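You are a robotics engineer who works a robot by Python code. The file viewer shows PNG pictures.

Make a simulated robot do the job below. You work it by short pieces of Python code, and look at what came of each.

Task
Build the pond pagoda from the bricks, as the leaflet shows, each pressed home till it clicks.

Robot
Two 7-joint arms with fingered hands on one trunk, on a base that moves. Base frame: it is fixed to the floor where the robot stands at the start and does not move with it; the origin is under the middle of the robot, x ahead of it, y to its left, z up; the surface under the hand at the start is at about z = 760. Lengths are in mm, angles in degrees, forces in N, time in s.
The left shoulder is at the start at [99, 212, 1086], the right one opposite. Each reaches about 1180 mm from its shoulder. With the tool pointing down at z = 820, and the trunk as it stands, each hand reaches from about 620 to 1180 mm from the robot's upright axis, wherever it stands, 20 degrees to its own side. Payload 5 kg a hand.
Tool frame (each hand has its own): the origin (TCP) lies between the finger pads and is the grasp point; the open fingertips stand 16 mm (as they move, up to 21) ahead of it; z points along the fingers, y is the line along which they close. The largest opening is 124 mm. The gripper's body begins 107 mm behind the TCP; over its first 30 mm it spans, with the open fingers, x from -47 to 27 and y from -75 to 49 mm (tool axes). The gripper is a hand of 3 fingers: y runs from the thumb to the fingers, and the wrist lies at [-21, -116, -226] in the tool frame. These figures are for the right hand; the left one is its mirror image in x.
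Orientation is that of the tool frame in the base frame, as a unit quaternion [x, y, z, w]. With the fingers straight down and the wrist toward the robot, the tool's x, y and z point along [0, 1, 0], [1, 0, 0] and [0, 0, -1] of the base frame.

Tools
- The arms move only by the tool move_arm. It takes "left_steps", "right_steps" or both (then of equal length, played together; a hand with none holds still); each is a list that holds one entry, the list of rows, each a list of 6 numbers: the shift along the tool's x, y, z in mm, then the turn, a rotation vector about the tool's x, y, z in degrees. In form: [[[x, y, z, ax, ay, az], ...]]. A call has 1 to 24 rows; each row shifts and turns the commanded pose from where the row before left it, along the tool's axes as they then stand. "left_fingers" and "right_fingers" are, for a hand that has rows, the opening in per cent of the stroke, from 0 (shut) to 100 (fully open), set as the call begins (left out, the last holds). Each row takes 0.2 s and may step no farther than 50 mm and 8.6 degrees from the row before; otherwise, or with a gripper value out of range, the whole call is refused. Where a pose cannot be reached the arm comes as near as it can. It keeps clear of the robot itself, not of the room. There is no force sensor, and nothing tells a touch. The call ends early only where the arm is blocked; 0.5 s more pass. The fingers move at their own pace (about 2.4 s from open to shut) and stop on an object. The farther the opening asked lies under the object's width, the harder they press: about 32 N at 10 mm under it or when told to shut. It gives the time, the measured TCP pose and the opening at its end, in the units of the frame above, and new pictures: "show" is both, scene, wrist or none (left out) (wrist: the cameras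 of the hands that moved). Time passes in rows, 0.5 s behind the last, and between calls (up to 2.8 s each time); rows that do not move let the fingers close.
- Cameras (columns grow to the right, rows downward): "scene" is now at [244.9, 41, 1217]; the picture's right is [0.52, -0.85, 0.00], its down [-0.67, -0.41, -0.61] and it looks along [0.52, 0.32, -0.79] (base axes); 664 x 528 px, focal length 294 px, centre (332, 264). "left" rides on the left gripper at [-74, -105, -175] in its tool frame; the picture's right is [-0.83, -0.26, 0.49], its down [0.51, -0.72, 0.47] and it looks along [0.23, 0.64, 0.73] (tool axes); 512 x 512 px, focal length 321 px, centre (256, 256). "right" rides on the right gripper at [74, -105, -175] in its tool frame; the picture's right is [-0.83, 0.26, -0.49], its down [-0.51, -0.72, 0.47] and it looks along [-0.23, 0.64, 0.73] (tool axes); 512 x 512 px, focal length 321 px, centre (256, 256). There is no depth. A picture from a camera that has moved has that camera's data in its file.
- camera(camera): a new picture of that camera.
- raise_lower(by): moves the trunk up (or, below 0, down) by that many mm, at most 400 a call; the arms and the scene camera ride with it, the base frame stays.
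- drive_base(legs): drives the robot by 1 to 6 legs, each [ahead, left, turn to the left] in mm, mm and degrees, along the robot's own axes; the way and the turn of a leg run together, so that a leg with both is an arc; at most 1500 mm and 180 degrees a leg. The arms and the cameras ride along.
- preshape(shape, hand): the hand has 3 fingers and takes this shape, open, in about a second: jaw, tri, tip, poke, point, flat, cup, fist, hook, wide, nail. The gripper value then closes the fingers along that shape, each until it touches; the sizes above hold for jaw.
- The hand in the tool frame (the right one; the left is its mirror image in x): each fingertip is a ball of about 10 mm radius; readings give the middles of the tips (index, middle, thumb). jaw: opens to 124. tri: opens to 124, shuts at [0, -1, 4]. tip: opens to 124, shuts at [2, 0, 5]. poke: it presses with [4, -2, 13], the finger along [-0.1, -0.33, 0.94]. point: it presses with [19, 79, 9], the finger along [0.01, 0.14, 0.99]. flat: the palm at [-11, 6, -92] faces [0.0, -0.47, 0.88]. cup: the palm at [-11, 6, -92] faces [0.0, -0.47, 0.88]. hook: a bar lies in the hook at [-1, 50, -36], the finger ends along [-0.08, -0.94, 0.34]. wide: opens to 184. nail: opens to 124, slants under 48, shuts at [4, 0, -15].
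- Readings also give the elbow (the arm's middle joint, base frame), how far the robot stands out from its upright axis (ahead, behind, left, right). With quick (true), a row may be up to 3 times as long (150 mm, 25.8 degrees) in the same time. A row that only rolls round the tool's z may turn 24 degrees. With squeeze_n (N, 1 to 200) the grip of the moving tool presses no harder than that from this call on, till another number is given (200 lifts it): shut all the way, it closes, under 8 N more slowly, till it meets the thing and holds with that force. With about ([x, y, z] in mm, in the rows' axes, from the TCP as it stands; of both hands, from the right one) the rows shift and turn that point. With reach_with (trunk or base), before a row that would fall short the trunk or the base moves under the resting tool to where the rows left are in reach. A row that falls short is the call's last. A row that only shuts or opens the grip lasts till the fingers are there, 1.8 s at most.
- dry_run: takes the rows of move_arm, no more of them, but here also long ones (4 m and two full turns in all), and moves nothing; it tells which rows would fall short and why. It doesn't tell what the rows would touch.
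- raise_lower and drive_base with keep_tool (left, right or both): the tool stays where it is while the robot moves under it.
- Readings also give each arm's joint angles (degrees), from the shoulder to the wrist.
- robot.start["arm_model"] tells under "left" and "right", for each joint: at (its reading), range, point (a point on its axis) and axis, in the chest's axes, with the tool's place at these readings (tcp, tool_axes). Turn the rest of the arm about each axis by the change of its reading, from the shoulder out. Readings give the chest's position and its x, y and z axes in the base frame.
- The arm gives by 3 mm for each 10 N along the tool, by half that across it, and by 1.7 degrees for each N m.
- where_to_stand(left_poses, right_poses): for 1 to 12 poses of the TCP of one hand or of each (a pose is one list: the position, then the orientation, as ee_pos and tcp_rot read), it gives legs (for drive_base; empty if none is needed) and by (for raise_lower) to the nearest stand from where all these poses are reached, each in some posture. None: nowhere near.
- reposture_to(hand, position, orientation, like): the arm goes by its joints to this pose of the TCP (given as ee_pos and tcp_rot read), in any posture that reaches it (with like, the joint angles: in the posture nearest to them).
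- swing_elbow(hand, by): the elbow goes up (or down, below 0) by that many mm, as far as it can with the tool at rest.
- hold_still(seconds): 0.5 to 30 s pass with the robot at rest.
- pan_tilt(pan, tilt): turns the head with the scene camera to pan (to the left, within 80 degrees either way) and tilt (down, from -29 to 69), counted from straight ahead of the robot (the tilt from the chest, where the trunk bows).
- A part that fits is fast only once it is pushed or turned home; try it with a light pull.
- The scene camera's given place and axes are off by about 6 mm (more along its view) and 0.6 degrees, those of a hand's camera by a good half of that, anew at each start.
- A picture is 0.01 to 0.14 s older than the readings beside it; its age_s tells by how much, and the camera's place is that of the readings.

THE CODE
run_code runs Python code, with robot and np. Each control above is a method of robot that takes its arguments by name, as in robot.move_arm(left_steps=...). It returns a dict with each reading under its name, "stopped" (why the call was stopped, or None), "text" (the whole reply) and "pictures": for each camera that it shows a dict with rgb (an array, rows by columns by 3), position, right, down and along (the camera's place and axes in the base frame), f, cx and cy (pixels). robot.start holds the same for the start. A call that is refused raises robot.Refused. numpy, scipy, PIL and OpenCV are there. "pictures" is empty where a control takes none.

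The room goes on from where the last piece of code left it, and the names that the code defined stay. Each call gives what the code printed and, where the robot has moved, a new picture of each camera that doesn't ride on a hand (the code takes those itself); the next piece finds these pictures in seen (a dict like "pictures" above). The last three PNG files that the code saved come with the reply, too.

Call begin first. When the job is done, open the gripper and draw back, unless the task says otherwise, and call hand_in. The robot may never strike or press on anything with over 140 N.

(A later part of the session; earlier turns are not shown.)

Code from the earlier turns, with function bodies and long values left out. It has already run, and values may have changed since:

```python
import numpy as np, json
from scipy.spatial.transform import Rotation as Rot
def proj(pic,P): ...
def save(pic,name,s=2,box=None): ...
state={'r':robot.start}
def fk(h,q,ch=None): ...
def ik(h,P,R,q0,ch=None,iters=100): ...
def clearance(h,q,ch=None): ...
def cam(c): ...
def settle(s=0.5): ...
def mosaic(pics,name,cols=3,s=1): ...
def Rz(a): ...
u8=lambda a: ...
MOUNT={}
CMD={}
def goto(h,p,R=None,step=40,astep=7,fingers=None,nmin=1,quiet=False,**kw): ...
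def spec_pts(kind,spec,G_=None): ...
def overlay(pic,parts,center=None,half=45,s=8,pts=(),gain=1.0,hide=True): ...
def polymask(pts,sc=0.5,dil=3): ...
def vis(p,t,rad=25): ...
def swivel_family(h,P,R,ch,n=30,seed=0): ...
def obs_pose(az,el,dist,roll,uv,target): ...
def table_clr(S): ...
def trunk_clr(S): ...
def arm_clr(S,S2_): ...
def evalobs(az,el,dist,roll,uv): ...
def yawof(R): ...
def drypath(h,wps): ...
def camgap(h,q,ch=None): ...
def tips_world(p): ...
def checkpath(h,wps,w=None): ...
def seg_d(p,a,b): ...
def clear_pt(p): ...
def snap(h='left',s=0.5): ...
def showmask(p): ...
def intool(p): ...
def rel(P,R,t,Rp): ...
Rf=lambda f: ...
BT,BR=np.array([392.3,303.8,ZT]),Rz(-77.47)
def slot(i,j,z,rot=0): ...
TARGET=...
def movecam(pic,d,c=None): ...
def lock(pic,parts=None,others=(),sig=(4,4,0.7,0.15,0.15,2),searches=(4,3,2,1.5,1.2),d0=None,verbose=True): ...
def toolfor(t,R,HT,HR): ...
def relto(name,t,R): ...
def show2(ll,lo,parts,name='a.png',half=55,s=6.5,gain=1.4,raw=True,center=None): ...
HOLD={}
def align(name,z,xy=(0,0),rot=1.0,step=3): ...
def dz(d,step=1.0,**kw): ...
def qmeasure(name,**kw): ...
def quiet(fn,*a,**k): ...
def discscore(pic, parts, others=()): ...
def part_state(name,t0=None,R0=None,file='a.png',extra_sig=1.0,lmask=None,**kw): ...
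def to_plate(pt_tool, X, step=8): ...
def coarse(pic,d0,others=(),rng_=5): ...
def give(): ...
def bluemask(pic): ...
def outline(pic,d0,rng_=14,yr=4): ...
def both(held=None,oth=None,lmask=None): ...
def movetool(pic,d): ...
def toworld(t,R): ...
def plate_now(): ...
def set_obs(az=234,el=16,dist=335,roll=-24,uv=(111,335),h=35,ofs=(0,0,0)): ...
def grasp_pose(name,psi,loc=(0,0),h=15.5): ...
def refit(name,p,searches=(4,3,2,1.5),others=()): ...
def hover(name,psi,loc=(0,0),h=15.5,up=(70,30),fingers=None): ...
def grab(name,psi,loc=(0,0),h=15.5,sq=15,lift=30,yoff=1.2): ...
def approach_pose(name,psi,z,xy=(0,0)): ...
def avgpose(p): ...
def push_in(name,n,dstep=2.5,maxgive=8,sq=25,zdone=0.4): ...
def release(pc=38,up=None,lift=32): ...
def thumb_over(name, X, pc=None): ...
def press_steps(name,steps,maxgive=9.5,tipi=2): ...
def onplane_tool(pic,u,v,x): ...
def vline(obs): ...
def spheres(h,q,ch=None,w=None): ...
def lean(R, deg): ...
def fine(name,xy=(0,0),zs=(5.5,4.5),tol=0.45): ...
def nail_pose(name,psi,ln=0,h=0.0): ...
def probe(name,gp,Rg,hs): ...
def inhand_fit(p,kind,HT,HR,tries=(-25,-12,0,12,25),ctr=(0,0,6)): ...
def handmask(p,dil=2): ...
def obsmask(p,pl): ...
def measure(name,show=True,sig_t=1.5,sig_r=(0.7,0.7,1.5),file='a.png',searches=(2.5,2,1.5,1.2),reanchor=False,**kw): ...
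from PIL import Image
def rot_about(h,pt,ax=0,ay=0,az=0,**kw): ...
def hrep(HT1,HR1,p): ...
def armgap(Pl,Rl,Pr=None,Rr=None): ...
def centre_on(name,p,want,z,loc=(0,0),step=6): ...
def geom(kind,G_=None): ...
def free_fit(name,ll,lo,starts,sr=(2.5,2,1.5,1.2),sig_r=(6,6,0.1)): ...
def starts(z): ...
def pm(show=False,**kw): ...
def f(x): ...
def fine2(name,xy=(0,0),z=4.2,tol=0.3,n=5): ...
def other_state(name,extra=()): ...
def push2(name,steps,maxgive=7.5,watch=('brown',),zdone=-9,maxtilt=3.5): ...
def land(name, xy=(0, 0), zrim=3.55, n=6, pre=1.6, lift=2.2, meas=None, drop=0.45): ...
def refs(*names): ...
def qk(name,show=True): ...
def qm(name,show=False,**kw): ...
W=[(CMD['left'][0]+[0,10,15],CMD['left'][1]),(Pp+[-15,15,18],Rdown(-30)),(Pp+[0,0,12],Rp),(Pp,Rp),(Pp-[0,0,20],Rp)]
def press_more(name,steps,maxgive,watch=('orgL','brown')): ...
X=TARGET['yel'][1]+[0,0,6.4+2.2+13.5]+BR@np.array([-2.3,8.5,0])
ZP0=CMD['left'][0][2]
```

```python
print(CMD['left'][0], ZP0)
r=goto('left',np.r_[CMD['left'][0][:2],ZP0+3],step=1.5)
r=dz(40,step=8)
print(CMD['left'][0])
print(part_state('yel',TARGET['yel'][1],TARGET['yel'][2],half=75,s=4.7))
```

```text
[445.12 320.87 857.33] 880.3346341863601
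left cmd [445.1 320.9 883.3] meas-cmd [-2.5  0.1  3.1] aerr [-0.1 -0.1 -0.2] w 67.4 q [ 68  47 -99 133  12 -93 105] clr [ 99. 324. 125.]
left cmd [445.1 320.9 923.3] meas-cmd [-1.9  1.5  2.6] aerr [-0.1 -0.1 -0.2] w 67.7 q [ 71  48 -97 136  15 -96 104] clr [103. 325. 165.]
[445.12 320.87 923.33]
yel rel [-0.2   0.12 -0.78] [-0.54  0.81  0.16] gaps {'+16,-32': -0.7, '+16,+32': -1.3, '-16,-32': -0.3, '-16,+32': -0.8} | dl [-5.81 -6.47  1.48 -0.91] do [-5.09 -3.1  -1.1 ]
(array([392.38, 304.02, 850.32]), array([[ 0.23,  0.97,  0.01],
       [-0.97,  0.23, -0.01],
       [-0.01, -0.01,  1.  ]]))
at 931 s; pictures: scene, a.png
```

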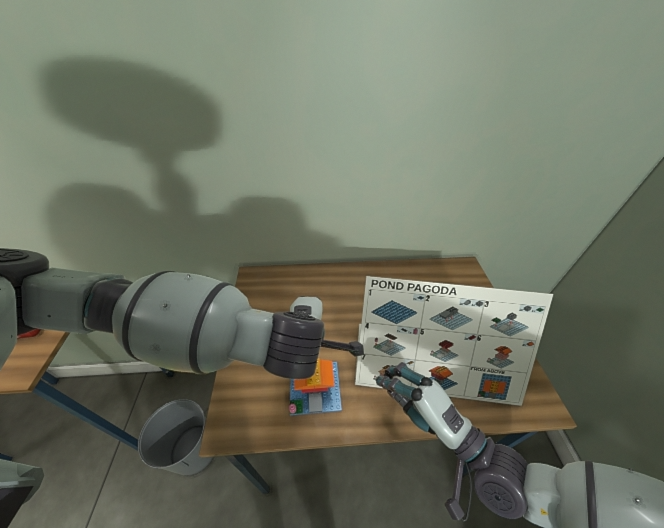

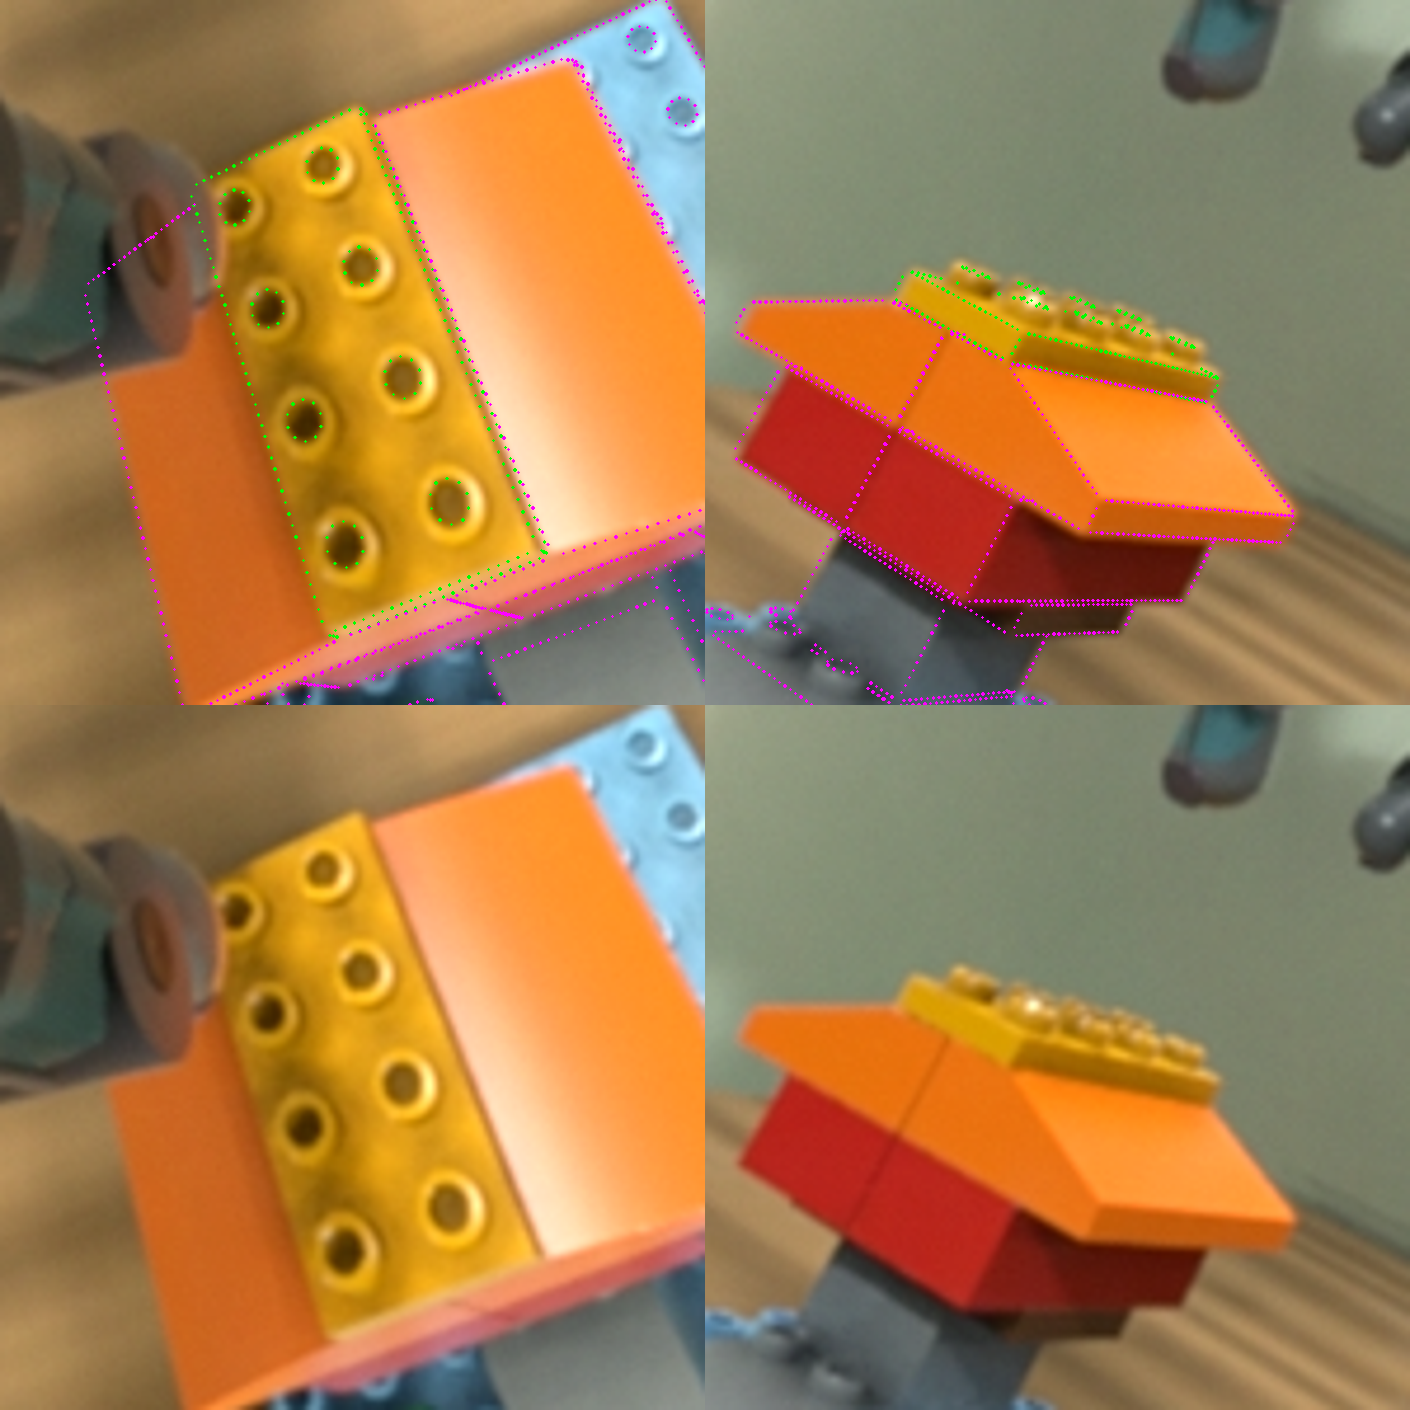

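```python
sc=seen['scene']
def floorpt(pic,u,v,z):
    d=np.array(pic['along'])+np.array(pic['right'])*(u-pic['cx'])/pic['f']+np.array(pic['down'])*(v-pic['cy'])/pic['f']
    p=np.array(pic['position']);return p+d*(z-p[2])/d[2]
for uv in [(200,456),(240,266),(577,428),(476,257),(40,390),(68,335)]:
    print(uv,floorpt(sc,*uv,761.5).round())
```

```text
(200, 456) [202. 544. 762.]
(240, 266) [788. 689. 762.]
(577, 428) [ 409. -319.  762.]
(476, 257) [ 988. -182.  762.]
(40, 390) [ 268. 1028.  762.]
(68, 335) [ 424. 1086.  762.]
at 931 s; pictures: none, as the robot has not moved
```

```python
def obs_pose_h(h,az,el,dist,roll,uv,target):
    d=np.array([np.cos(np.radians(az))*np.cos(np.radians(el)),np.sin(np.radians(az))*np.cos(np.radians(el)),np.sin(np.radians(el))])
    cpos=target+d*dist;a=-d;rt=np.cross(a,[0,0,1]);rt/=np.linalg.norm(rt);dn=np.cross(a,rt)
    Rl=np.array([rt,dn,a]).T@Rz(roll)
    v=np.array([(uv[0]-256)/320.6,(uv[1]-256)/320.6,1]);v/=np.linalg.norm(v);ax=np.cross(v,[0,0,1.])
    Rc_=Rl@Rot.from_rotvec(ax/np.linalg.norm(ax)*np.arccos(v[2])).as_matrix()
    pm,Rm=MOUNT[h];R=Rc_@Rm.T
    return cpos-R@pm,R
tgt=plate_now()+[0,0,70]
def modelgap(h,q):
    c=plate_now();m=1e9
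    for p,r_ in spheres(h,q):
        dxy=max(np.linalg.norm(p[:2]-c[:2])-95,0);dz_=max(p[2]-866,0)
        m=min(m,np.hypot(dxy,dz_)-r_)
    return m
q0=np.array(state['r']['left_joint angles']);res=[]
for az in (70,90,110,130,150):
  for el in (8,16,25):
    for roll in (-30,0,24,50):
      for uv in ((404,330),(400,400),(256,400),(120,380)):
        P,R=obs_pose_h('left',az,el,345,roll,uv,tgt)
        q,ok=ik('left',P,R,q0)
        if not ok: continue
        cl=clearance('left',q);mg=modelgap('left',q)
        ang=np.degrees(np.linalg.norm(Rot.from_matrix(CMD['left'][1].T@R).as_rotvec()))
        if cl.min()>25 and mg>30: res.append((az,el,roll,uv,P.round(),round(ang),cl.round(),round(mg),q.round(),camgap('left',q),fk('left',q)[2][3].round()))
for r_ in res: print(r_)
```

```text
4., 1167.]))
(110, 25, 0, (256, 400), array([366., 406., 930.]), 98, array([195., 343., 123.]), 50, array([  6.,  59., -28., 103., -25.,  60.,  97.]), (60, 90), array([  -0.,  821., 1108.]))
(110, 25, 0, (120, 380), array([283., 395., 920.]), 113, array([220., 340., 115.]), 75, array([  64.,   67., -105.,  103.,   -5.,   66.,   80.]), (63, 88), array([ 154.,  847., 1240.]))
(110, 25, 24, (256, 400), array([347., 400., 927.]), 109, array([205., 334., 125.]), 50, array([ 22.,  68., -48., 107., -24.,  59.,  76.]), (50, 96), array([  50.,  853., 1176.]))
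(110, 25, 24, (120, 380), array([273., 407., 888.]), 121, array([234., 334.,  95.]), 55, array([  92.,   63., -136.,  107.,   -8.,   58.,   61.]), (37, 101), array([ 219.,  832., 1314.]))
(110, 25, 50, (256, 400), array([329., 399., 917.]), 124, array([222., 345., 124.]), 50, array([ 48.,  74., -77., 113., -28.,  53.,  56.]), (25, 105), array([  91.,  870., 1246.]))
(110, 25, 50, (120, 380), array([278., 425., 855.]), 131, array([240., 347.,  76.]), 41, array([ 102.,   60., -146.,  113.,  -22.,   45.,   52.]), (11, 107), array([ 236.,  826., 1355.]))
(130, 8, 50, (404, 330), array([355., 452., 922.]), 95, array([265., 457.,  89.]), 84, array([  64.,   79., -120.,  115., -131.,  -61.,  153.]), (-77, 76), array([  72.,  882., 1284.]))
(130, 8, 50, (400, 400), array([330., 430., 943.]), 105, array([276., 482.,  90.]), 74, array([  65.,   78., -121.,  114., -140.,  -66.,  158.]), (-70, 83), array([  81.,  880., 1280.]))
(130, 8, 50, (256, 400), array([290., 385., 882.]), 111, array([236., 467.,  78.]), 53, array([  76.,   73., -132.,  115., -153.,  -50.,  171.]), (-58, 91), array([ 125.,  869., 1285.]))
(130, 16, 24, (120, 380), array([243., 364., 867.]), 106, array([225., 446.,  66.]), 48, array([ -6.,  59., -26., 113., -41.,  56.,  82.]), (50, 95), array([ -55.,  824., 1114.]))
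(130, 16, 50, (404, 330), array([364., 442., 940.]), 92, array([248., 447., 134.]), 84, array([  67.,   83., -118.,  121., -130.,  -47.,  156.]), (-75, 78), array([  49.,  890., 1308.]))
(130, 16, 50, (400, 400), array([341., 417., 961.]), 101, array([257., 476., 137.]), 77, array([  68.,   82., -118.,  120., -141.,  -53.,  163.]), (-66, 85), array([  59.,  888., 1303.]))
(130, 16, 50, (120, 380), array([245., 378., 832.]), 113, array([222., 455.,  47.]), 41, array([ 39.,  75., -82., 120., -36.,  34.,  60.]), (2, 108), array([  66.,  872., 1235.]))
(130, 25, 0, (120, 380), array([261., 350., 920.]), 98, array([212., 449., 115.]), 75, array([-10.,  55., -19., 115., -35.,  55., 105.]), (53, 94), array([ -79.,  807., 1093.]))
(130, 25, 24, (120, 380), array([248., 358., 888.]), 102, array([219., 437.,  95.]), 55, array([ 36.,  74., -77., 118., -22.,  41.,  75.]), (21, 106), array([  63.,  871., 1229.]))
(130, 25, 50, (404, 330), array([376., 428., 958.]), 88, array([226., 434., 159.]), 87, array([  70.,   86., -114.,  127., -127.,  -31.,  158.]), (-68, 83), array([  34.,  894., 1324.]))
(130, 25, 50, (400, 400), array([355., 400., 978.]), 97, array([233., 467., 174.]), 85, array([  71.,   84., -115.,  126., -142.,  -37.,  170.]), (-60, 90), array([  46.,  892., 1319.]))
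(130, 25, 50, (120, 380), array([246., 377., 855.]), 111, array([222., 430.,  76.]), 41, array([  97.,   68., -144.,  124.,  -15.,   24.,   52.]), (-18, 107), array([ 182.,  854., 1334.]))
(150, 8, 24, (404, 330), array([318., 453., 889.]), 69, array([287., 468.,  62.]), 88, array([  50.,   73., -121.,  119., -103.,  -78.,  147.]), (-78, 75), array([  80.,  867., 1229.]))
(150, 8, 24, (400, 400), array([310., 434., 923.]), 80, array([287., 488.,  58.]), 75, array([  51.,   72., -122.,  118., -112.,  -82.,  149.]), (-73, 80), array([  87.,  864., 1225.]))
(150, 8, 24, (256, 400), array([281., 358., 893.]), 87, array([230., 527.,  64.]), 53, array([  54.,   71., -120.,  118., -124.,  -62.,  161.]), (-67, 84), array([ 101.,  860., 1224.]))
(150, 8, 24, (120, 380), array([231., 309., 847.]), 93, array([208., 505.,  41.]), 43, array([  69.,   64., -135.,  117., -130.,  -49.,  171.]), (-58, 91), array([ 170.,  837., 1229.]))
(150, 8, 50, (404, 330), array([309., 429., 922.]), 81, array([271., 501.,  89.]), 84, array([  61.,   74., -131.,  125., -107.,  -73.,  121.]), (-102, 35), array([  88.,  873., 1256.]))
(150, 8, 50, (400, 400), array([293., 400., 943.]), 91, array([276., 531.,  90.]), 74, array([  62.,   74., -131.,  124., -118.,  -72.,  125.]), (-100, 40), array([  95.,  871., 1256.]))
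(150, 8, 50, (256, 400), array([271., 344., 882.]), 94, array([221., 546.,  78.]), 53, array([  63.,   72., -128.,  125., -121.,  -47.,  135.]), (-92, 56), array([ 109.,  866., 1252.]))
(150, 16, 0, (404, 330), array([321., 461., 873.]), 57, array([293., 444.,  70.]), 87, array([  45.,   75., -115.,  122.,  -91.,  -72.,  164.]), (-59, 90), array([  61.,  872., 1234.]))
(150, 16, 0, (400, 400), array([326., 451., 911.]), 67, array([288., 448.,  73.]), 75, array([  45.,   74., -115.,  121.,  -99.,  -79.,  167.]), (-51, 95), array([  68.,  869., 1228.]))
(150, 16, 24, (404, 330), array([326., 448., 908.]), 63, array([277., 455., 100.]), 85, array([  53.,   78., -120.,  126.,  -97.,  -67.,  143.]), (-86, 65), array([  60.,  880., 1263.]))
(150, 16, 24, (400, 400), array([322., 427., 942.]), 73, array([276., 471., 111.]), 74, array([  54.,   77., -120.,  125., -107.,  -71.,  148.]), (-81, 72), array([  67.,  878., 1259.]))
(150, 16, 24, (256, 400), array([290., 353., 910.]), 81, array([219., 514., 101.]), 49, array([  55.,   75., -116.,  124., -120.,  -50.,  162.]), (-68, 84), array([  82.,  873., 1250.]))
(150, 16, 50, (404, 330), array([321., 422., 940.]), 77, array([256., 485., 134.]), 84, array([  64.,   80., -128.,  132., -100.,  -60.,  119.]), (-104, 27), array([  62.,  885., 1286.]))
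(150, 16, 50, (400, 400), array([308., 391., 961.]), 86, array([259., 512., 137.]), 77, array([  65.,   79., -129.,  131., -112.,  -59.,  126.]), (-101, 38), array([  70.,  883., 1284.]))
(150, 16, 50, (256, 400), array([278., 340., 899.]), 90, array([213., 547., 100.]), 50, array([  64.,   76., -123.,  130., -115.,  -35.,  136.]), (-84, 67), array([  88.,  877., 1272.]))
(150, 16, 50, (120, 380), array([231., 322., 832.]), 94, array([197., 525.,  47.]), 41, array([  63.,   72., -120.,  129., -125.,  -13.,  155.]), (-58, 91), array([ 115.,  865., 1252.]))
(150, 25, 0, (404, 330), array([328., 456., 894.]), 49, array([286., 432.,  99.]), 85, array([  48.,   80., -113.,  130.,  -81.,  -62.,  156.]), (-73, 79), array([  45.,  884., 1271.]))
(150, 25, 0, (400, 400), array([338., 444., 931.]), 59, array([284., 432., 126.]), 74, array([  49.,   79., -113.,  129.,  -90.,  -67.,  161.]), (-66, 86), array([  51.,  882., 1264.]))
(150, 25, 24, (404, 330), array([338., 442., 928.]), 56, array([262., 439., 127.]), 83, array([  57.,   82., -117.,  134.,  -85.,  -55.,  136.]), (-93, 54), array([  41.,  889., 1294.]))
(150, 25, 24, (400, 400), array([338., 417., 960.]), 66, array([256., 450., 151.]), 78, array([  57.,   81., -117.,  132.,  -97.,  -57.,  144.]), (-87, 64), array([  48.,  887., 1289.]))
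(150, 25, 24, (256, 400), array([301., 347., 927.]), 75, array([204., 495., 125.]), 50, array([  56.,   78., -111.,  130., -112.,  -37.,  162.]), (-67, 85), array([  67.,  881., 1271.]))
(150, 25, 50, (404, 330), array([337., 413., 958.]), 72, array([236., 464., 159.]), 87, array([  67.,   83., -124.,  138.,  -86.,  -47.,  112.]), (-102, 35), array([  43.,  891., 1308.]))
(150, 25, 50, (400, 400), array([327., 380., 978.]), 81, array([236., 489., 174.]), 85, array([  68.,   82., -124.,  137., -100.,  -45.,  123.]), (-98, 46), array([  50.,  890., 1305.]))
(150, 25, 50, (256, 400), array([288., 334., 917.]), 86, array([200., 533., 124.]), 50, array([  63.,   79., -114.,  135., -104.,  -21.,  134.]), (-73, 80), array([  73.,  882., 1284.]))
(150, 25, 50, (120, 380), array([232., 321., 855.]), 92, array([198., 514.,  76.]), 41, array([  63.,   74., -113.,  133.,  -36.,    2.,   75.]), (-44, 99), array([ 107.,  869., 1262.]))
at 931 s; pictures: none, as the robot has not moved
```

```python
print(fk('left',np.array(state['r']['left_joint angles']))[2][3].round())
checkpath('left',[((450,360,965),CMD['left'][1])])
r=goto('left',(450,360,965),step=15)
settle(0.6)
ims=[cam('right') for _ in range(6)]
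pr=snap('right');pl=snap('left')
avg=np.mean([p['rgb'].astype(float) for p in ims],0)
c=proj(pr,plate_now()+[0,0,48])[0];print(c)
h=105;x0,y0=int(c[0]-h),int(c[1]-h)
save(u8(avg*1.25),'a.png',s=6,box=(max(x0,0),y0,x0+2*h,y0+2*h))
save(pl,'b.png',s=2)
```

```text
[ 284.  749. 1200.]
[450. 360. 965.] ok True q [ 74.  54. -95. 139.  20. -93. 101.] clr [107. 308. 167.] elbow [ 261.  785. 1235.] camgap (0, 999)
left cmd [450. 360. 965.] meas-cmd [-2.6  1.5  3.9] aerr [-0.1 -0.1 -0.2] w 67.7 q [ 73  54 -94 140  20 -94 101] clr [145. 311. 207.]
[ 91.81 367.09]
at 934 s; pictures: scene, a.png, b.png
```

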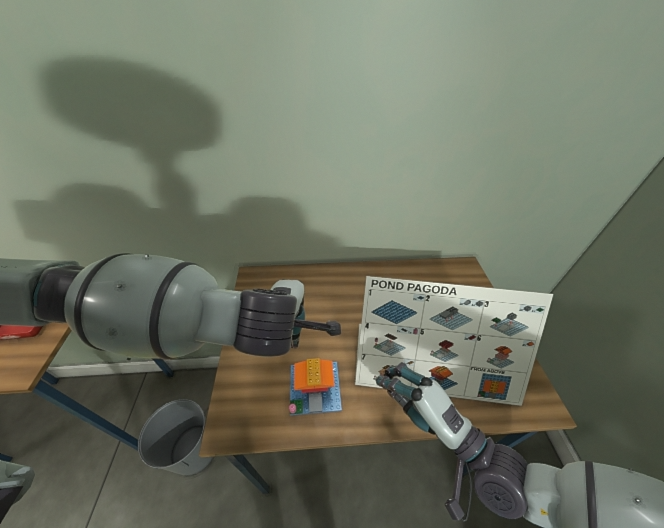

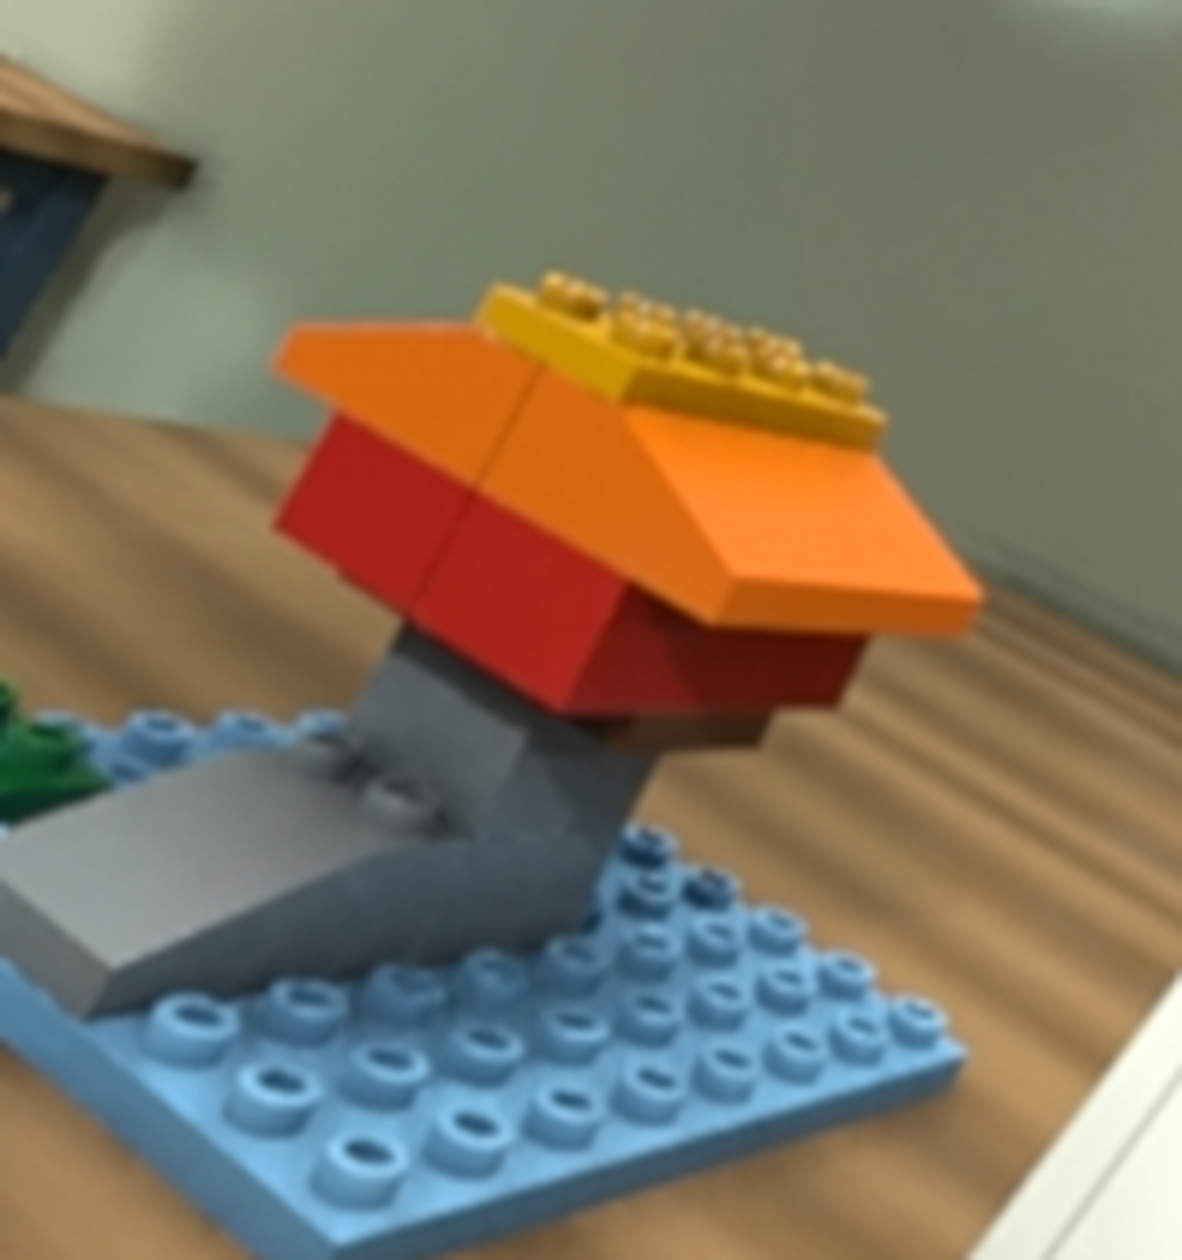

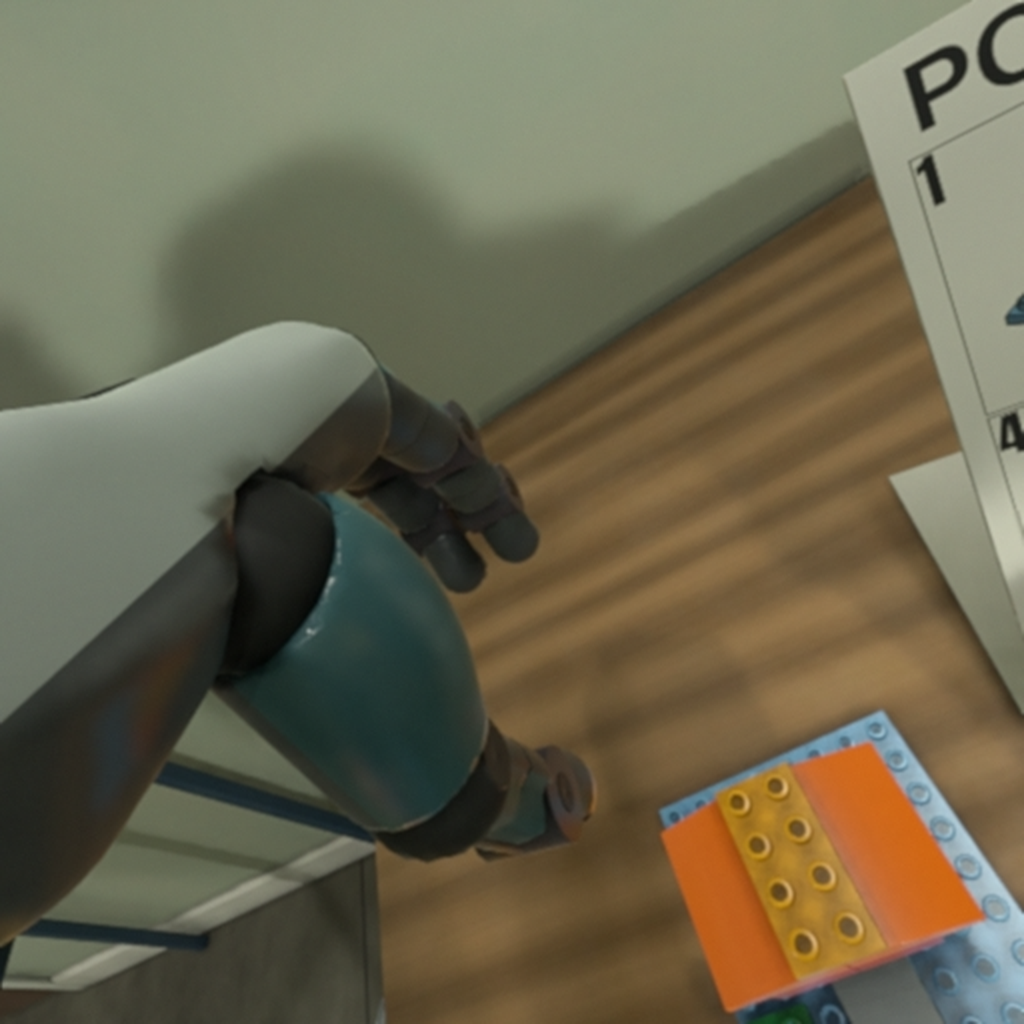

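```python
for az,el,dist in [(234,2,345),(222,2,335),(215,2,330),(205,2,330)]:
    P,R=obs_pose(az,el,dist,-24,(108,330),plate_now()+[0,0,88]);print(az,el);checkpath('right',[(P,R)])
    q,ok=ik('right',P,R,np.array(state['r']['right_joint angles']));print(modelgap('right',q),armgap(*CMD['left'],P,R), (P+R@MOUNT['right'][0]).round())
c=proj(pr,plate_now()+BR@[0,0,0]+[0,0,88])[0]
h=45;x0,y0=int(c[0]-h-10),int(c[1]-h)
g=avg@np.array([0.299,0.587,0.114])
A=np.array(Image.fromarray(u8(avg*1.2)).crop((x0,y0,x0+2*h,y0+2*h)).resize((720,720),Image.BICUBIC))
B=np.array(Image.fromarray(u8(np.dstack([g]*3)*2-100)).crop((x0,y0,x0+2*h,y0+2*h)).resize((720,720),Image.BICUBIC))
mosaic([A,B],'a.png',cols=2)
```

```text
234 2
[380. 143. 892.] ok True q [  34.   59.  -88.  112. -124.  -52.  164.] clr [ 87. 476.  39.] elbow [  98. -397. 1122.] camgap (0, 999)
89.33267148640789 (165, array([ 351.,  260., 1130.]), array([364., 132., 965.])) [195.  31. 862.]
222 2
[353. 157. 892.] ok True q [  25.   56.  -84.  117. -113.  -56.  145.] clr [100. 479.  39.] elbow [  63. -383. 1089.] camgap (0, 999)
80.15987774427396 (154, array([ 351.,  260., 1130.]), array([358., 133., 978.])) [149.  86. 861.]
215 2
[338. 167. 892.] ok True q [  20.   54.  -83.  118. -108.  -60.  135.] clr [102. 481.  38.] elbow [  44. -368. 1065.] camgap (0, 999)
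75.62093626081707 (149, array([ 351.,  260., 1130.]), array([341., 142., 977.])) [128. 121. 861.]
205 2
[314. 179. 892.] ok True q [  14.   49.  -81.  120. -105.  -67.  123.] clr [105. 484.  38.] elbow [  13. -339. 1029.] camgap (0, 999)
75.62246267431584 (145, array([ 351.,  260., 1130.]), array([312., 155., 977.])) [ 99. 171. 861.]
at 934 s; pictures: a.png
```

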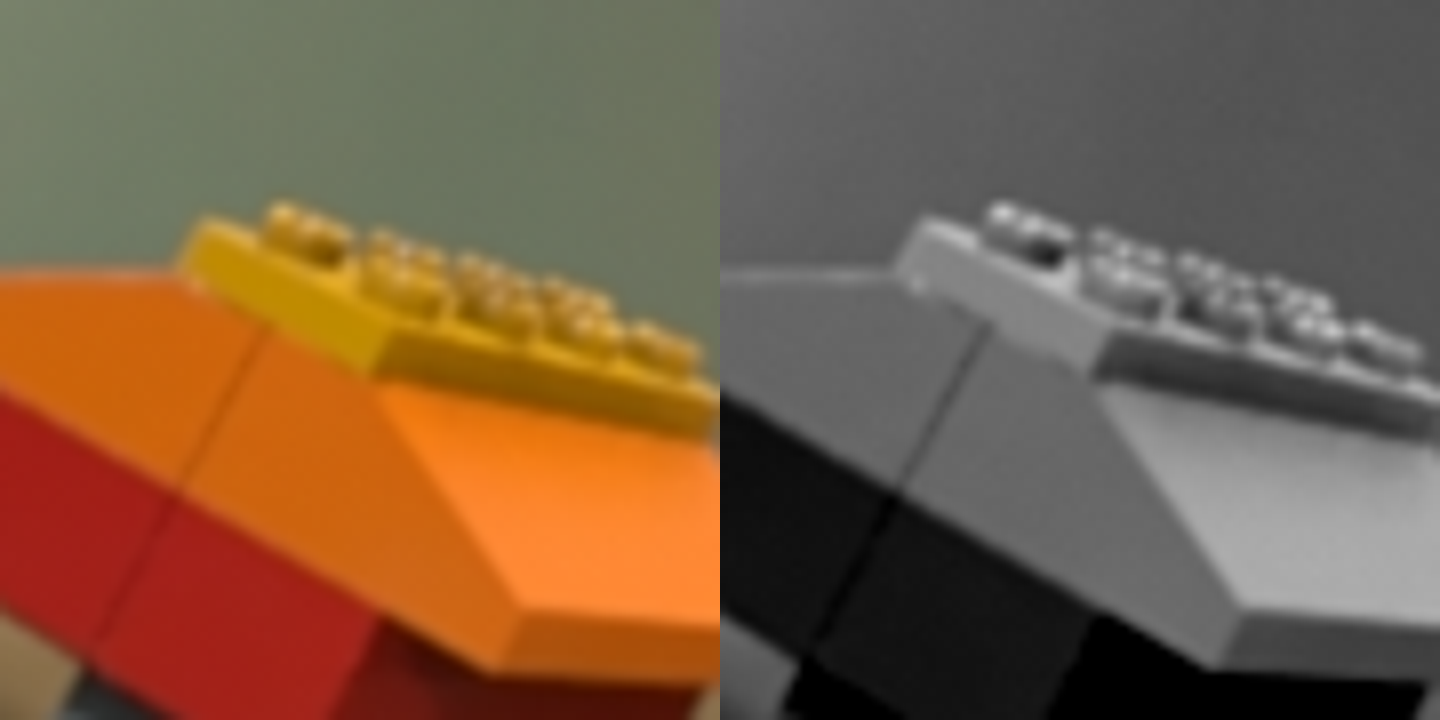

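```python
def avgpic(h,n=8):
    settle(0.5)
    ims=[cam(h) for _ in range(n)]
    p=snap(h,0)
    return p,np.mean([q['rgb'].astype(float) for q in ims],0)
def zoompair(p,avg,X,h=45,S=720):
    c=proj(p,X)[0];x0,y0=int(c[0]-h),int(c[1]-h)
    g=avg@np.array([0.299,0.587,0.114])
    A=np.array(Image.fromarray(u8(avg*1.2)).crop((x0,y0,x0+2*h,y0+2*h)).resize((S,S),Image.BICUBIC))
    B=np.array(Image.fromarray(u8(np.dstack([g]*3)*2-100)).crop((x0,y0,x0+2*h,y0+2*h)).resize((S,S),Image.BICUBIC))
    return [A,B]
set_obs(az=228,el=2,dist=335,roll=-24,uv=(108,330),h=88)
p1,a1=avgpic('right');print(p1['position'])
mosaic(zoompair(p1,a1,plate_now()+[0,0,85],h=50),'a.png',cols=2)
```

```text
[369. 153. 892.] ok True q [  30.   58.  -86.  114. -117.  -53.  154.] clr [ 98. 477.  39.] elbow [  82. -390. 1104.] camgap (0, 999)
right cmd [368.8 153.1 892. ] meas-cmd [-0.5 -0.4 -1.4] aerr [0.  0.  0.2] w 0.0 q [  30   58  -86  114 -118  -53  154] clr [ 99. 492.  38.]
[173.5   61.18 860.83]
at 935 s; pictures: scene, a.png
```

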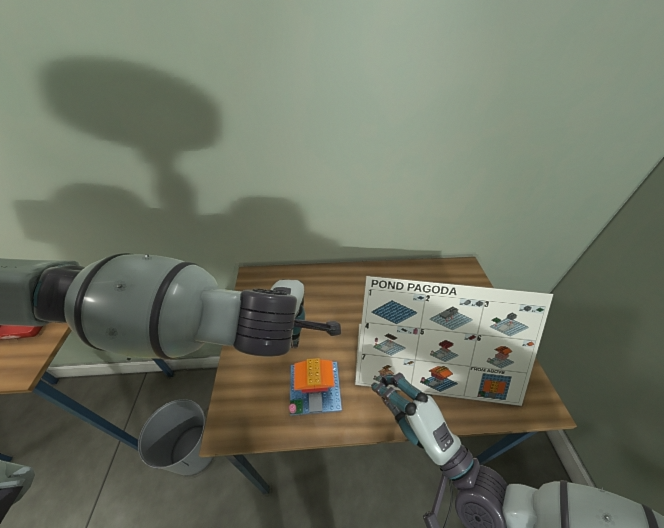

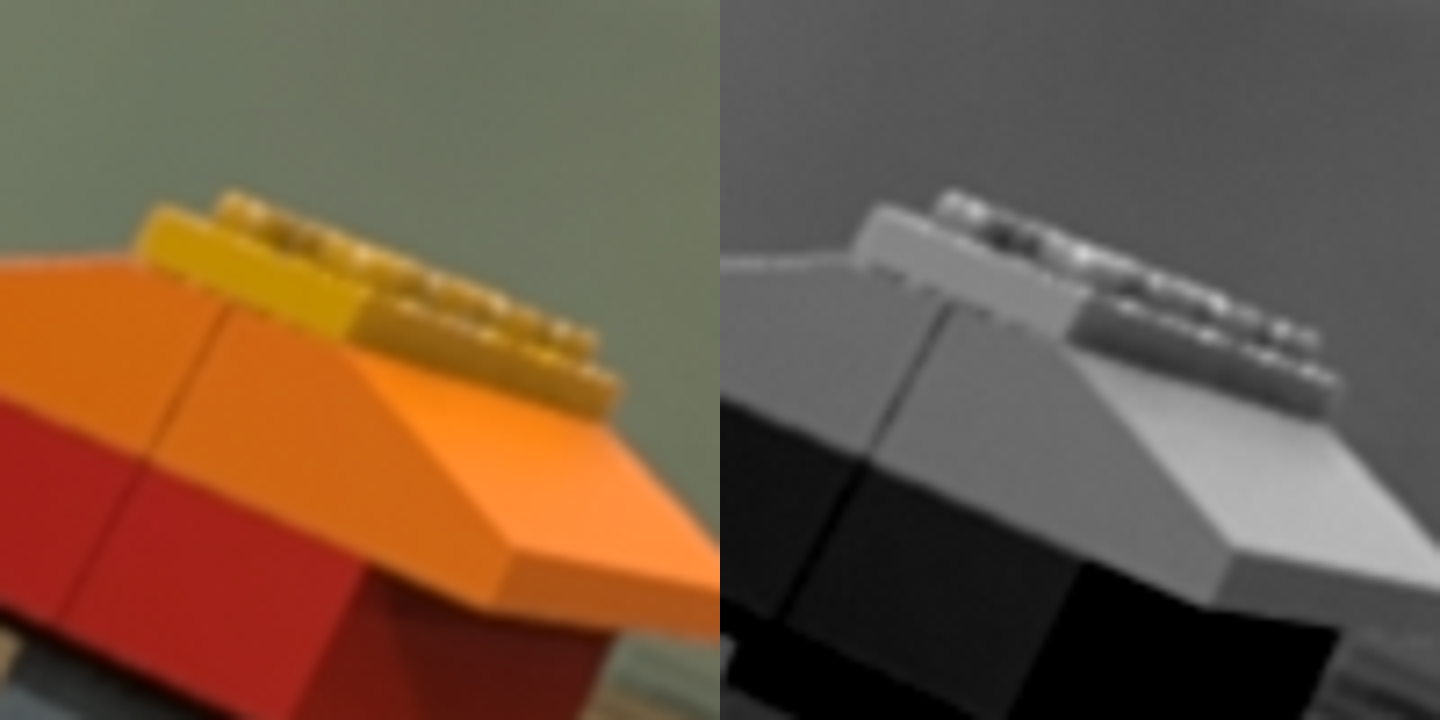

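```python
goto('left',(445,321,923),step=15)
goto('left',(437,319,900),step=8)
X=TARGET['yel'][1]+[0,0,20]+BR@[-1,-11,0]
thumb_over('yel',X)
print(CMD['left'][0])
part_state('yel',HOLD['wt'],HOLD['wR'],half=75,s=4.7)
P_,R__=HOLD['ll']['tool'];print('thumb at',BR.T@(P_+R__@HOLD['ll']['tips'][2]-TARGET['yel'][1]),'give',give())
```

```text
left cmd [445. 321. 923.] meas-cmd [-1.9  1.2  2.2] aerr [-0.   0.  -0.2] w 67.7 q [ 70  48 -97 136  15 -96 104] clr [103. 324. 164.]
left cmd [437. 319. 900.] meas-cmd [-2.5  0.8  3.4] aerr [ 0.1 -0.1 -0.1] w 67.7 q [ 68  47 -98 135  12 -96 105] clr [100. 333. 141.]
yel rel [-0.37  0.28 -0.85] [-0.6   1.45 -0.08] gaps {'+16,-32': -0.9, '+16,+32': -1.6, '-16,-32': -0.1, '-16,+32': -0.8} | dl [-5.74 -6.51  1.31 -0.95] do [-5.01 -3.74 -0.98]
left cmd [430.9 318.5 900. ] meas-cmd [-2.1  1.3  2.9] aerr [-0.2  0.  -0.2] w 67.7 q [ 68  47 -99 136  12 -96 106] clr [100. 340. 141.]
yel rel [-0.41  0.29 -0.64] [-0.82  1.85 -0.03] gaps {'+16,-32': -0.7, '+16,+32': -1.6, '-16,-32': 0.3, '-16,+32': -0.6} | dl [-5.8  -6.44  1.54 -0.95] do [-5.07 -3.65 -0.97]
thumb off [-0.61  0.2   4.01]
[430.86 318.54 878.72]
yel rel [-0.4   0.34 -0.79] [-0.72  1.61 -0.13] gaps {'+16,-32': -0.8, '+16,+32': -1.6, '-16,-32': 0.1, '-16,+32': -0.7} | dl [-5.81 -6.4   1.54 -0.97] do [-4.87 -3.41 -0.98]
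thumb at [ -1.66 -10.81  24.01] give 2.948453508696389
at 941 s; pictures: scene, b.png, a.png
```

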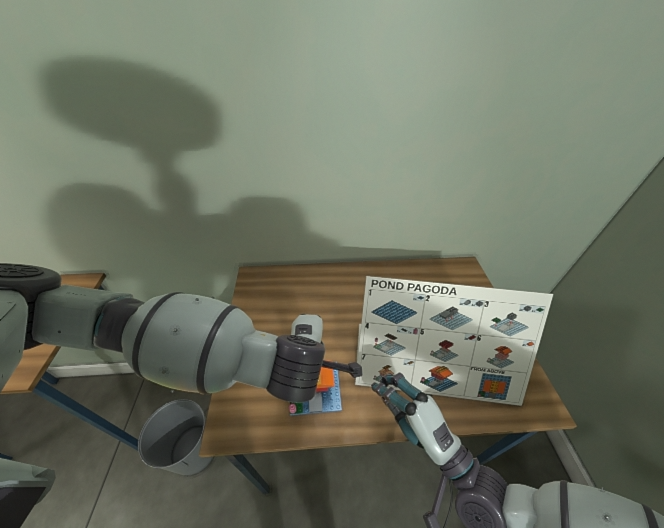

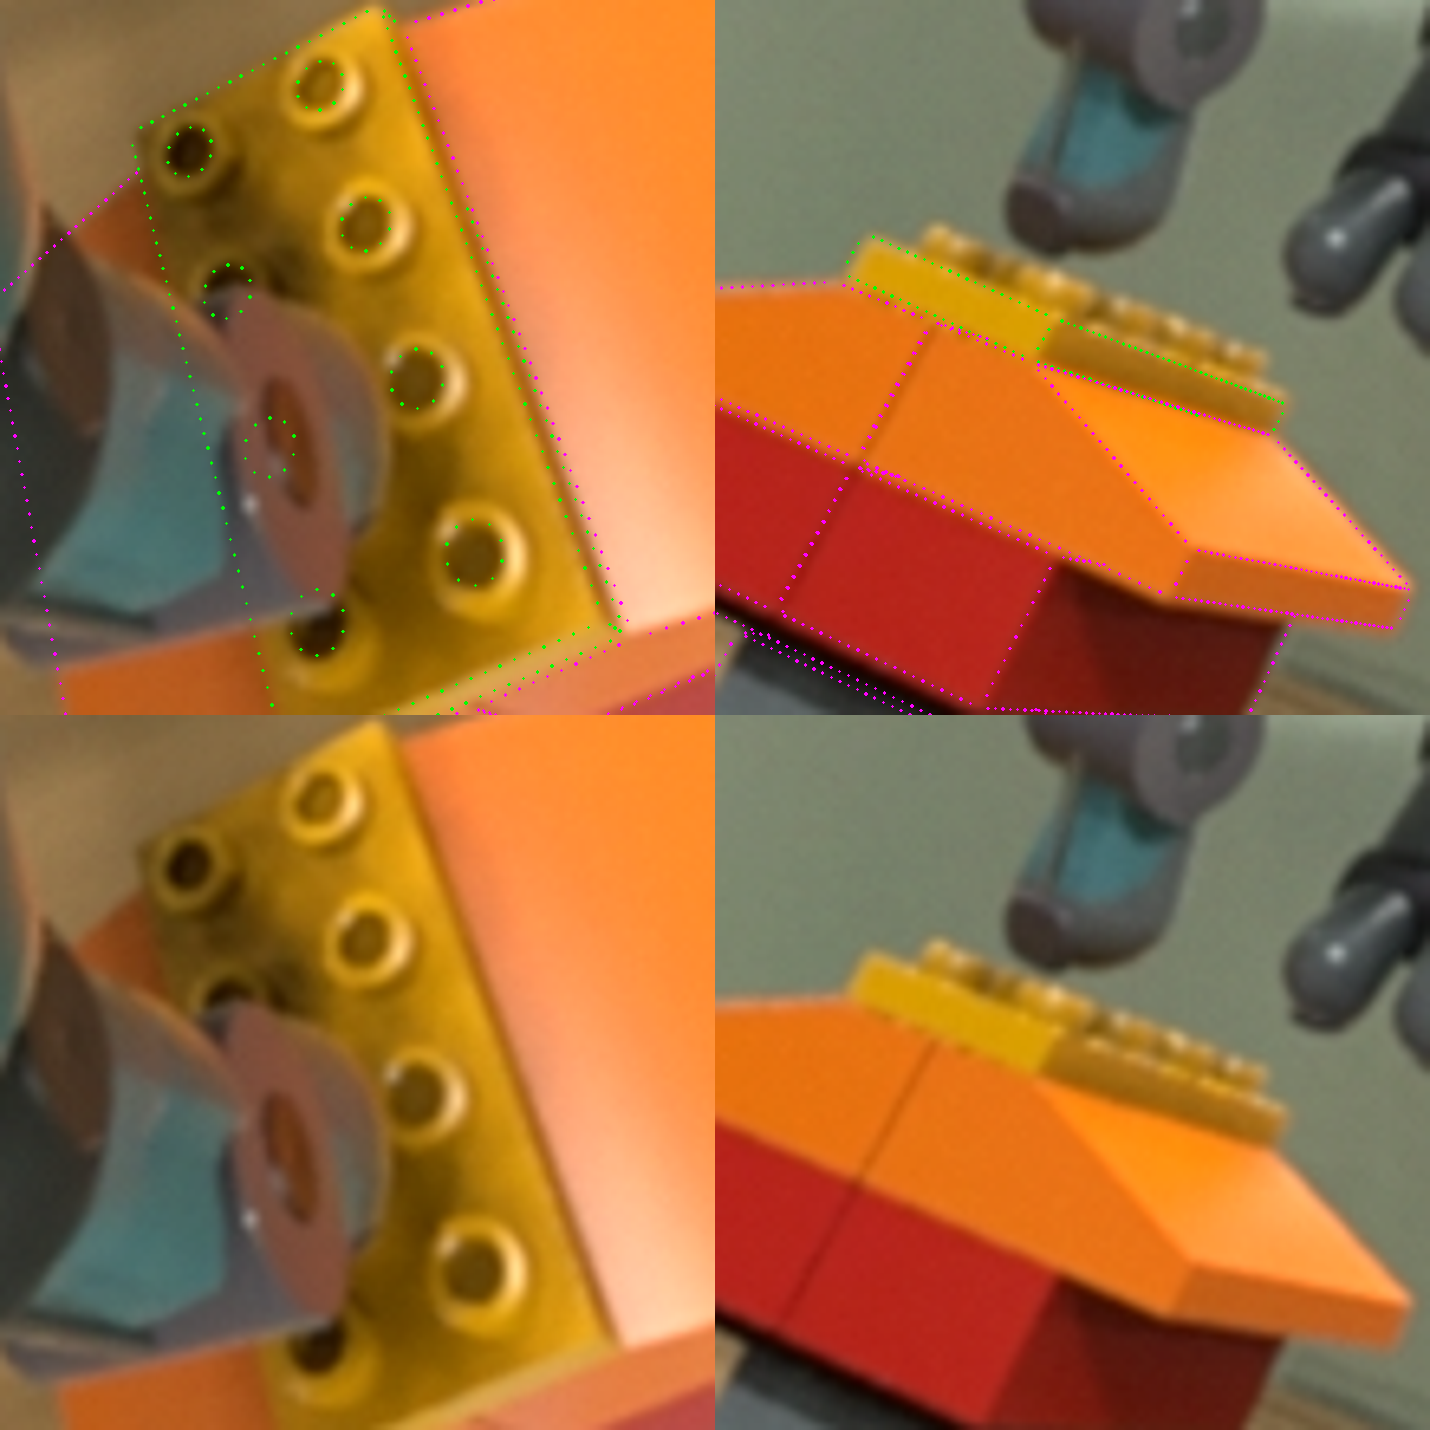

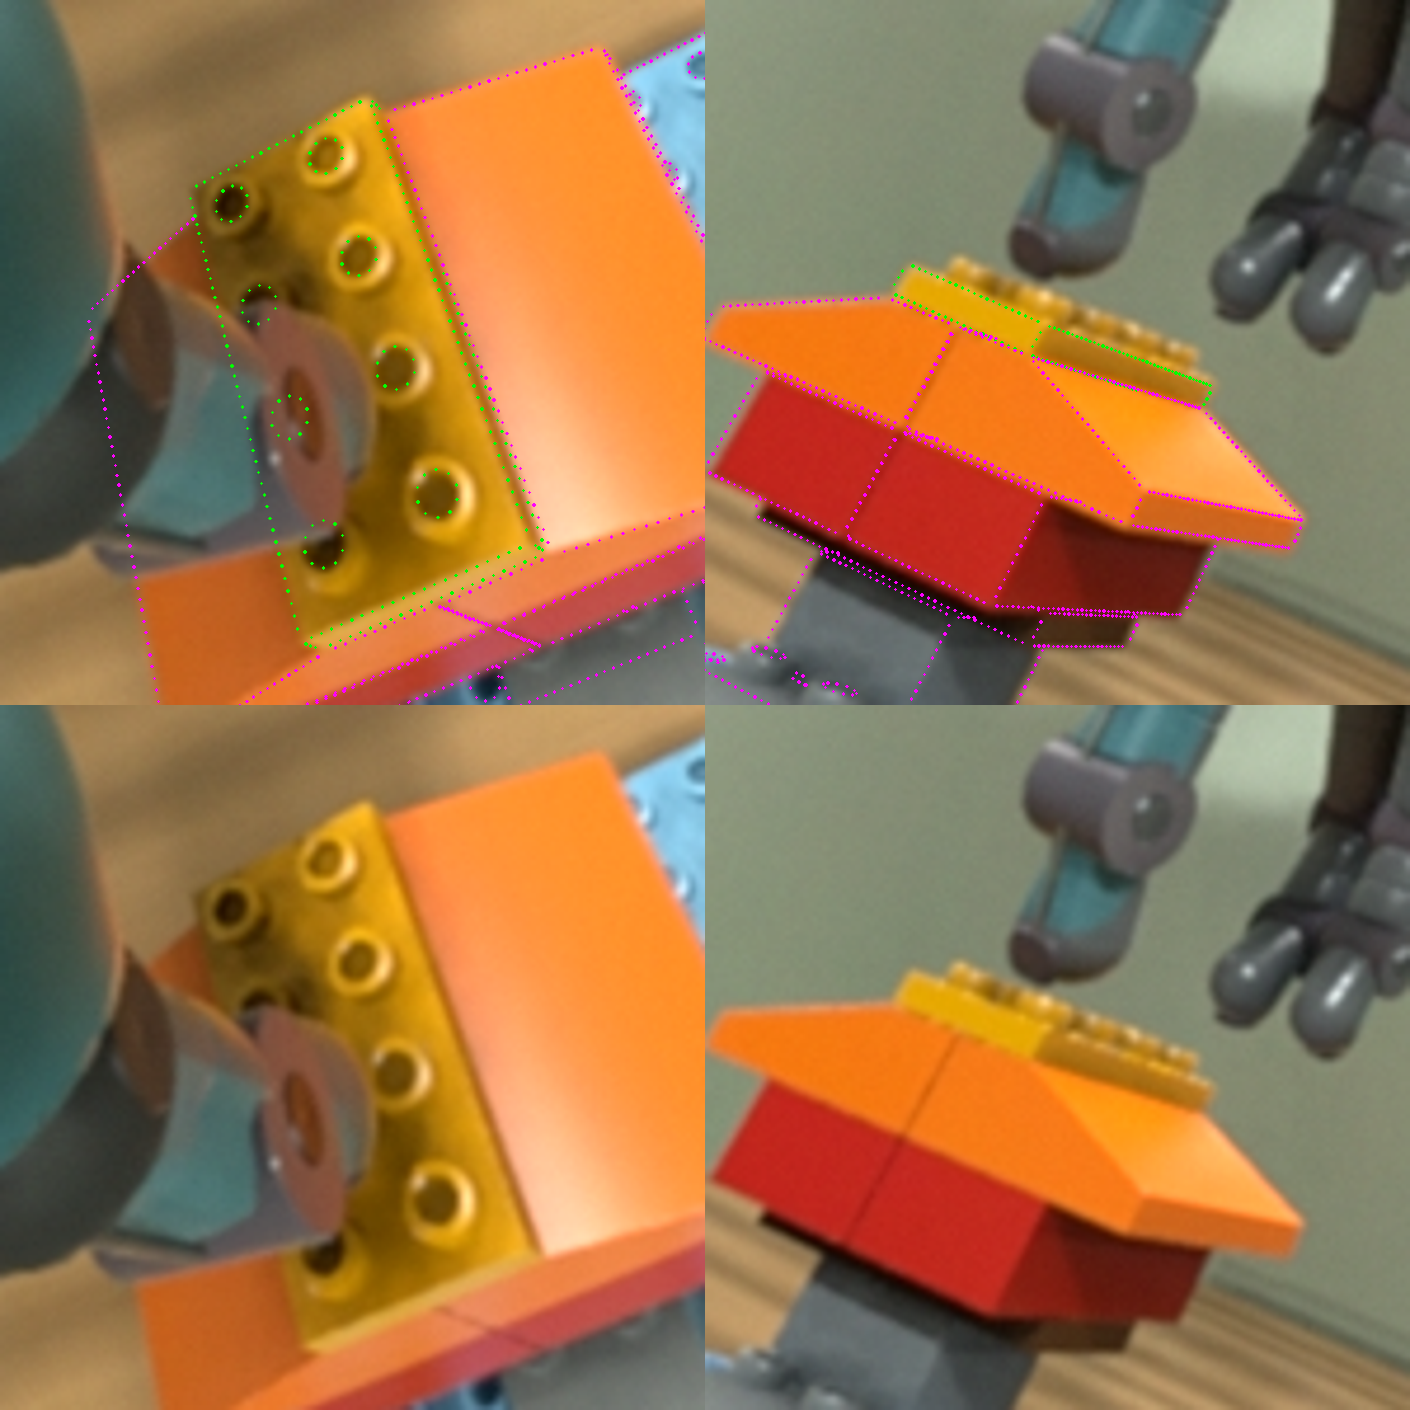

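```python
goto('left',CMD['left'][0]+BR@[-2.5,1,0],step=2,quiet=True)
ZP0=CMD['left'][0][2]
press_more('yel',[5,4,4,3,3],15)
```

```text
yel rel [-0.4   0.18 -0.42] [-0.6   2.06  0.01] gaps {'+16,-32': -0.7, '+16,+32': -1.3, '-16,-32': 0.5, '-16,+32': -0.2} | dl [-4.23 -6.97  0.01 -0.76] do [-4.74 -3.67 -0.94]
   down 5.0 give 4.3 thumb [ -0.3 -45.2   4. ] at [ -2.8 -10.5  19. ]
     orgL [-0.1 -0.1 -0.6] [-1.1 -2.2 -0.3] brown [-0.1 -0.  -0.2] [ 0.2  0.2 -0. ]
yel rel [-0.35  0.22 -0.58] [-0.3   1.72 -0.  ] gaps {'+16,-32': -0.9, '+16,+32': -1.2, '-16,-32': 0.1, '-16,+32': -0.3} | dl [-4.1  -7.28 -0.58 -0.91] do [-5.1  -3.62 -0.84]
   down 9.0 give 8.1 thumb [ -0.2 -44.3   3.8] at [-2.4 -9.9 18.4]
     orgL [-0.1 -0.1 -0.6] [-0.9 -2.  -0.3] brown [-0.  -0.  -0.2] [ 0.4  0.3 -0. ]
yel rel [-0.33  0.14 -0.46] [-0.55  1.96  0.05] gaps {'+16,-32': -0.7, '+16,+32': -1.3, '-16,-32': 0.4, '-16,+32': -0.2} | dl [-3.62 -7.48 -0.05 -0.9 ] do [-5.82 -4.34 -0.88]
   down 13.0 give 11.5 thumb [ -0.2 -44.2   3.8] at [ -2.1 -10.   18.2]
     orgL [-0.1 -0.1 -0.6] [-1.1 -2.1 -0.3] brown [-0.1 -0.  -0.2] [ 0.4  0.3 -0. ]
yel rel [-0.28  0.02 -0.32] [-0.65  1.7   0.04] gaps {'+16,-32': -0.4, '+16,+32': -1.1, '-16,-32': 0.5, '-16,+32': -0.2} | dl [-4.43 -6.33  0.7  -0.91] do [-6.39 -4.66 -0.7 ]
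   down 16.0 give 13.8 thumb [  1.  -45.4   4. ] at [ -3.4 -10.8  17.8]
     orgL [-0.1 -0.1 -0.4] [-0.9 -2.4 -0.3] brown [-0.  -0.  -0.2] [ 0.4  0.2 -0. ]
yel rel [-0.27 -0.02 -0.4 ] [ 0.04  0.95 -0.14] gaps {'+16,-32': -0.7, '+16,+32': -0.6, '-16,-32': -0.2, '-16,+32': -0.1} | dl [-4.2  -6.67  0.56 -0.89] do [-6.48 -4.95 -0.79]
   down 19.0 give 16.0 thumb [ -1.6 -46.    3. ] at [ -0.4 -12.1  17.7]
     orgL [-0.2  0.  -0.7] [-0.8 -1.   0. ] brown [-0.1 -0.1  0. ] [ 0.9  0.4 -0.1]
at 949 s; pictures: scene, a.png
```

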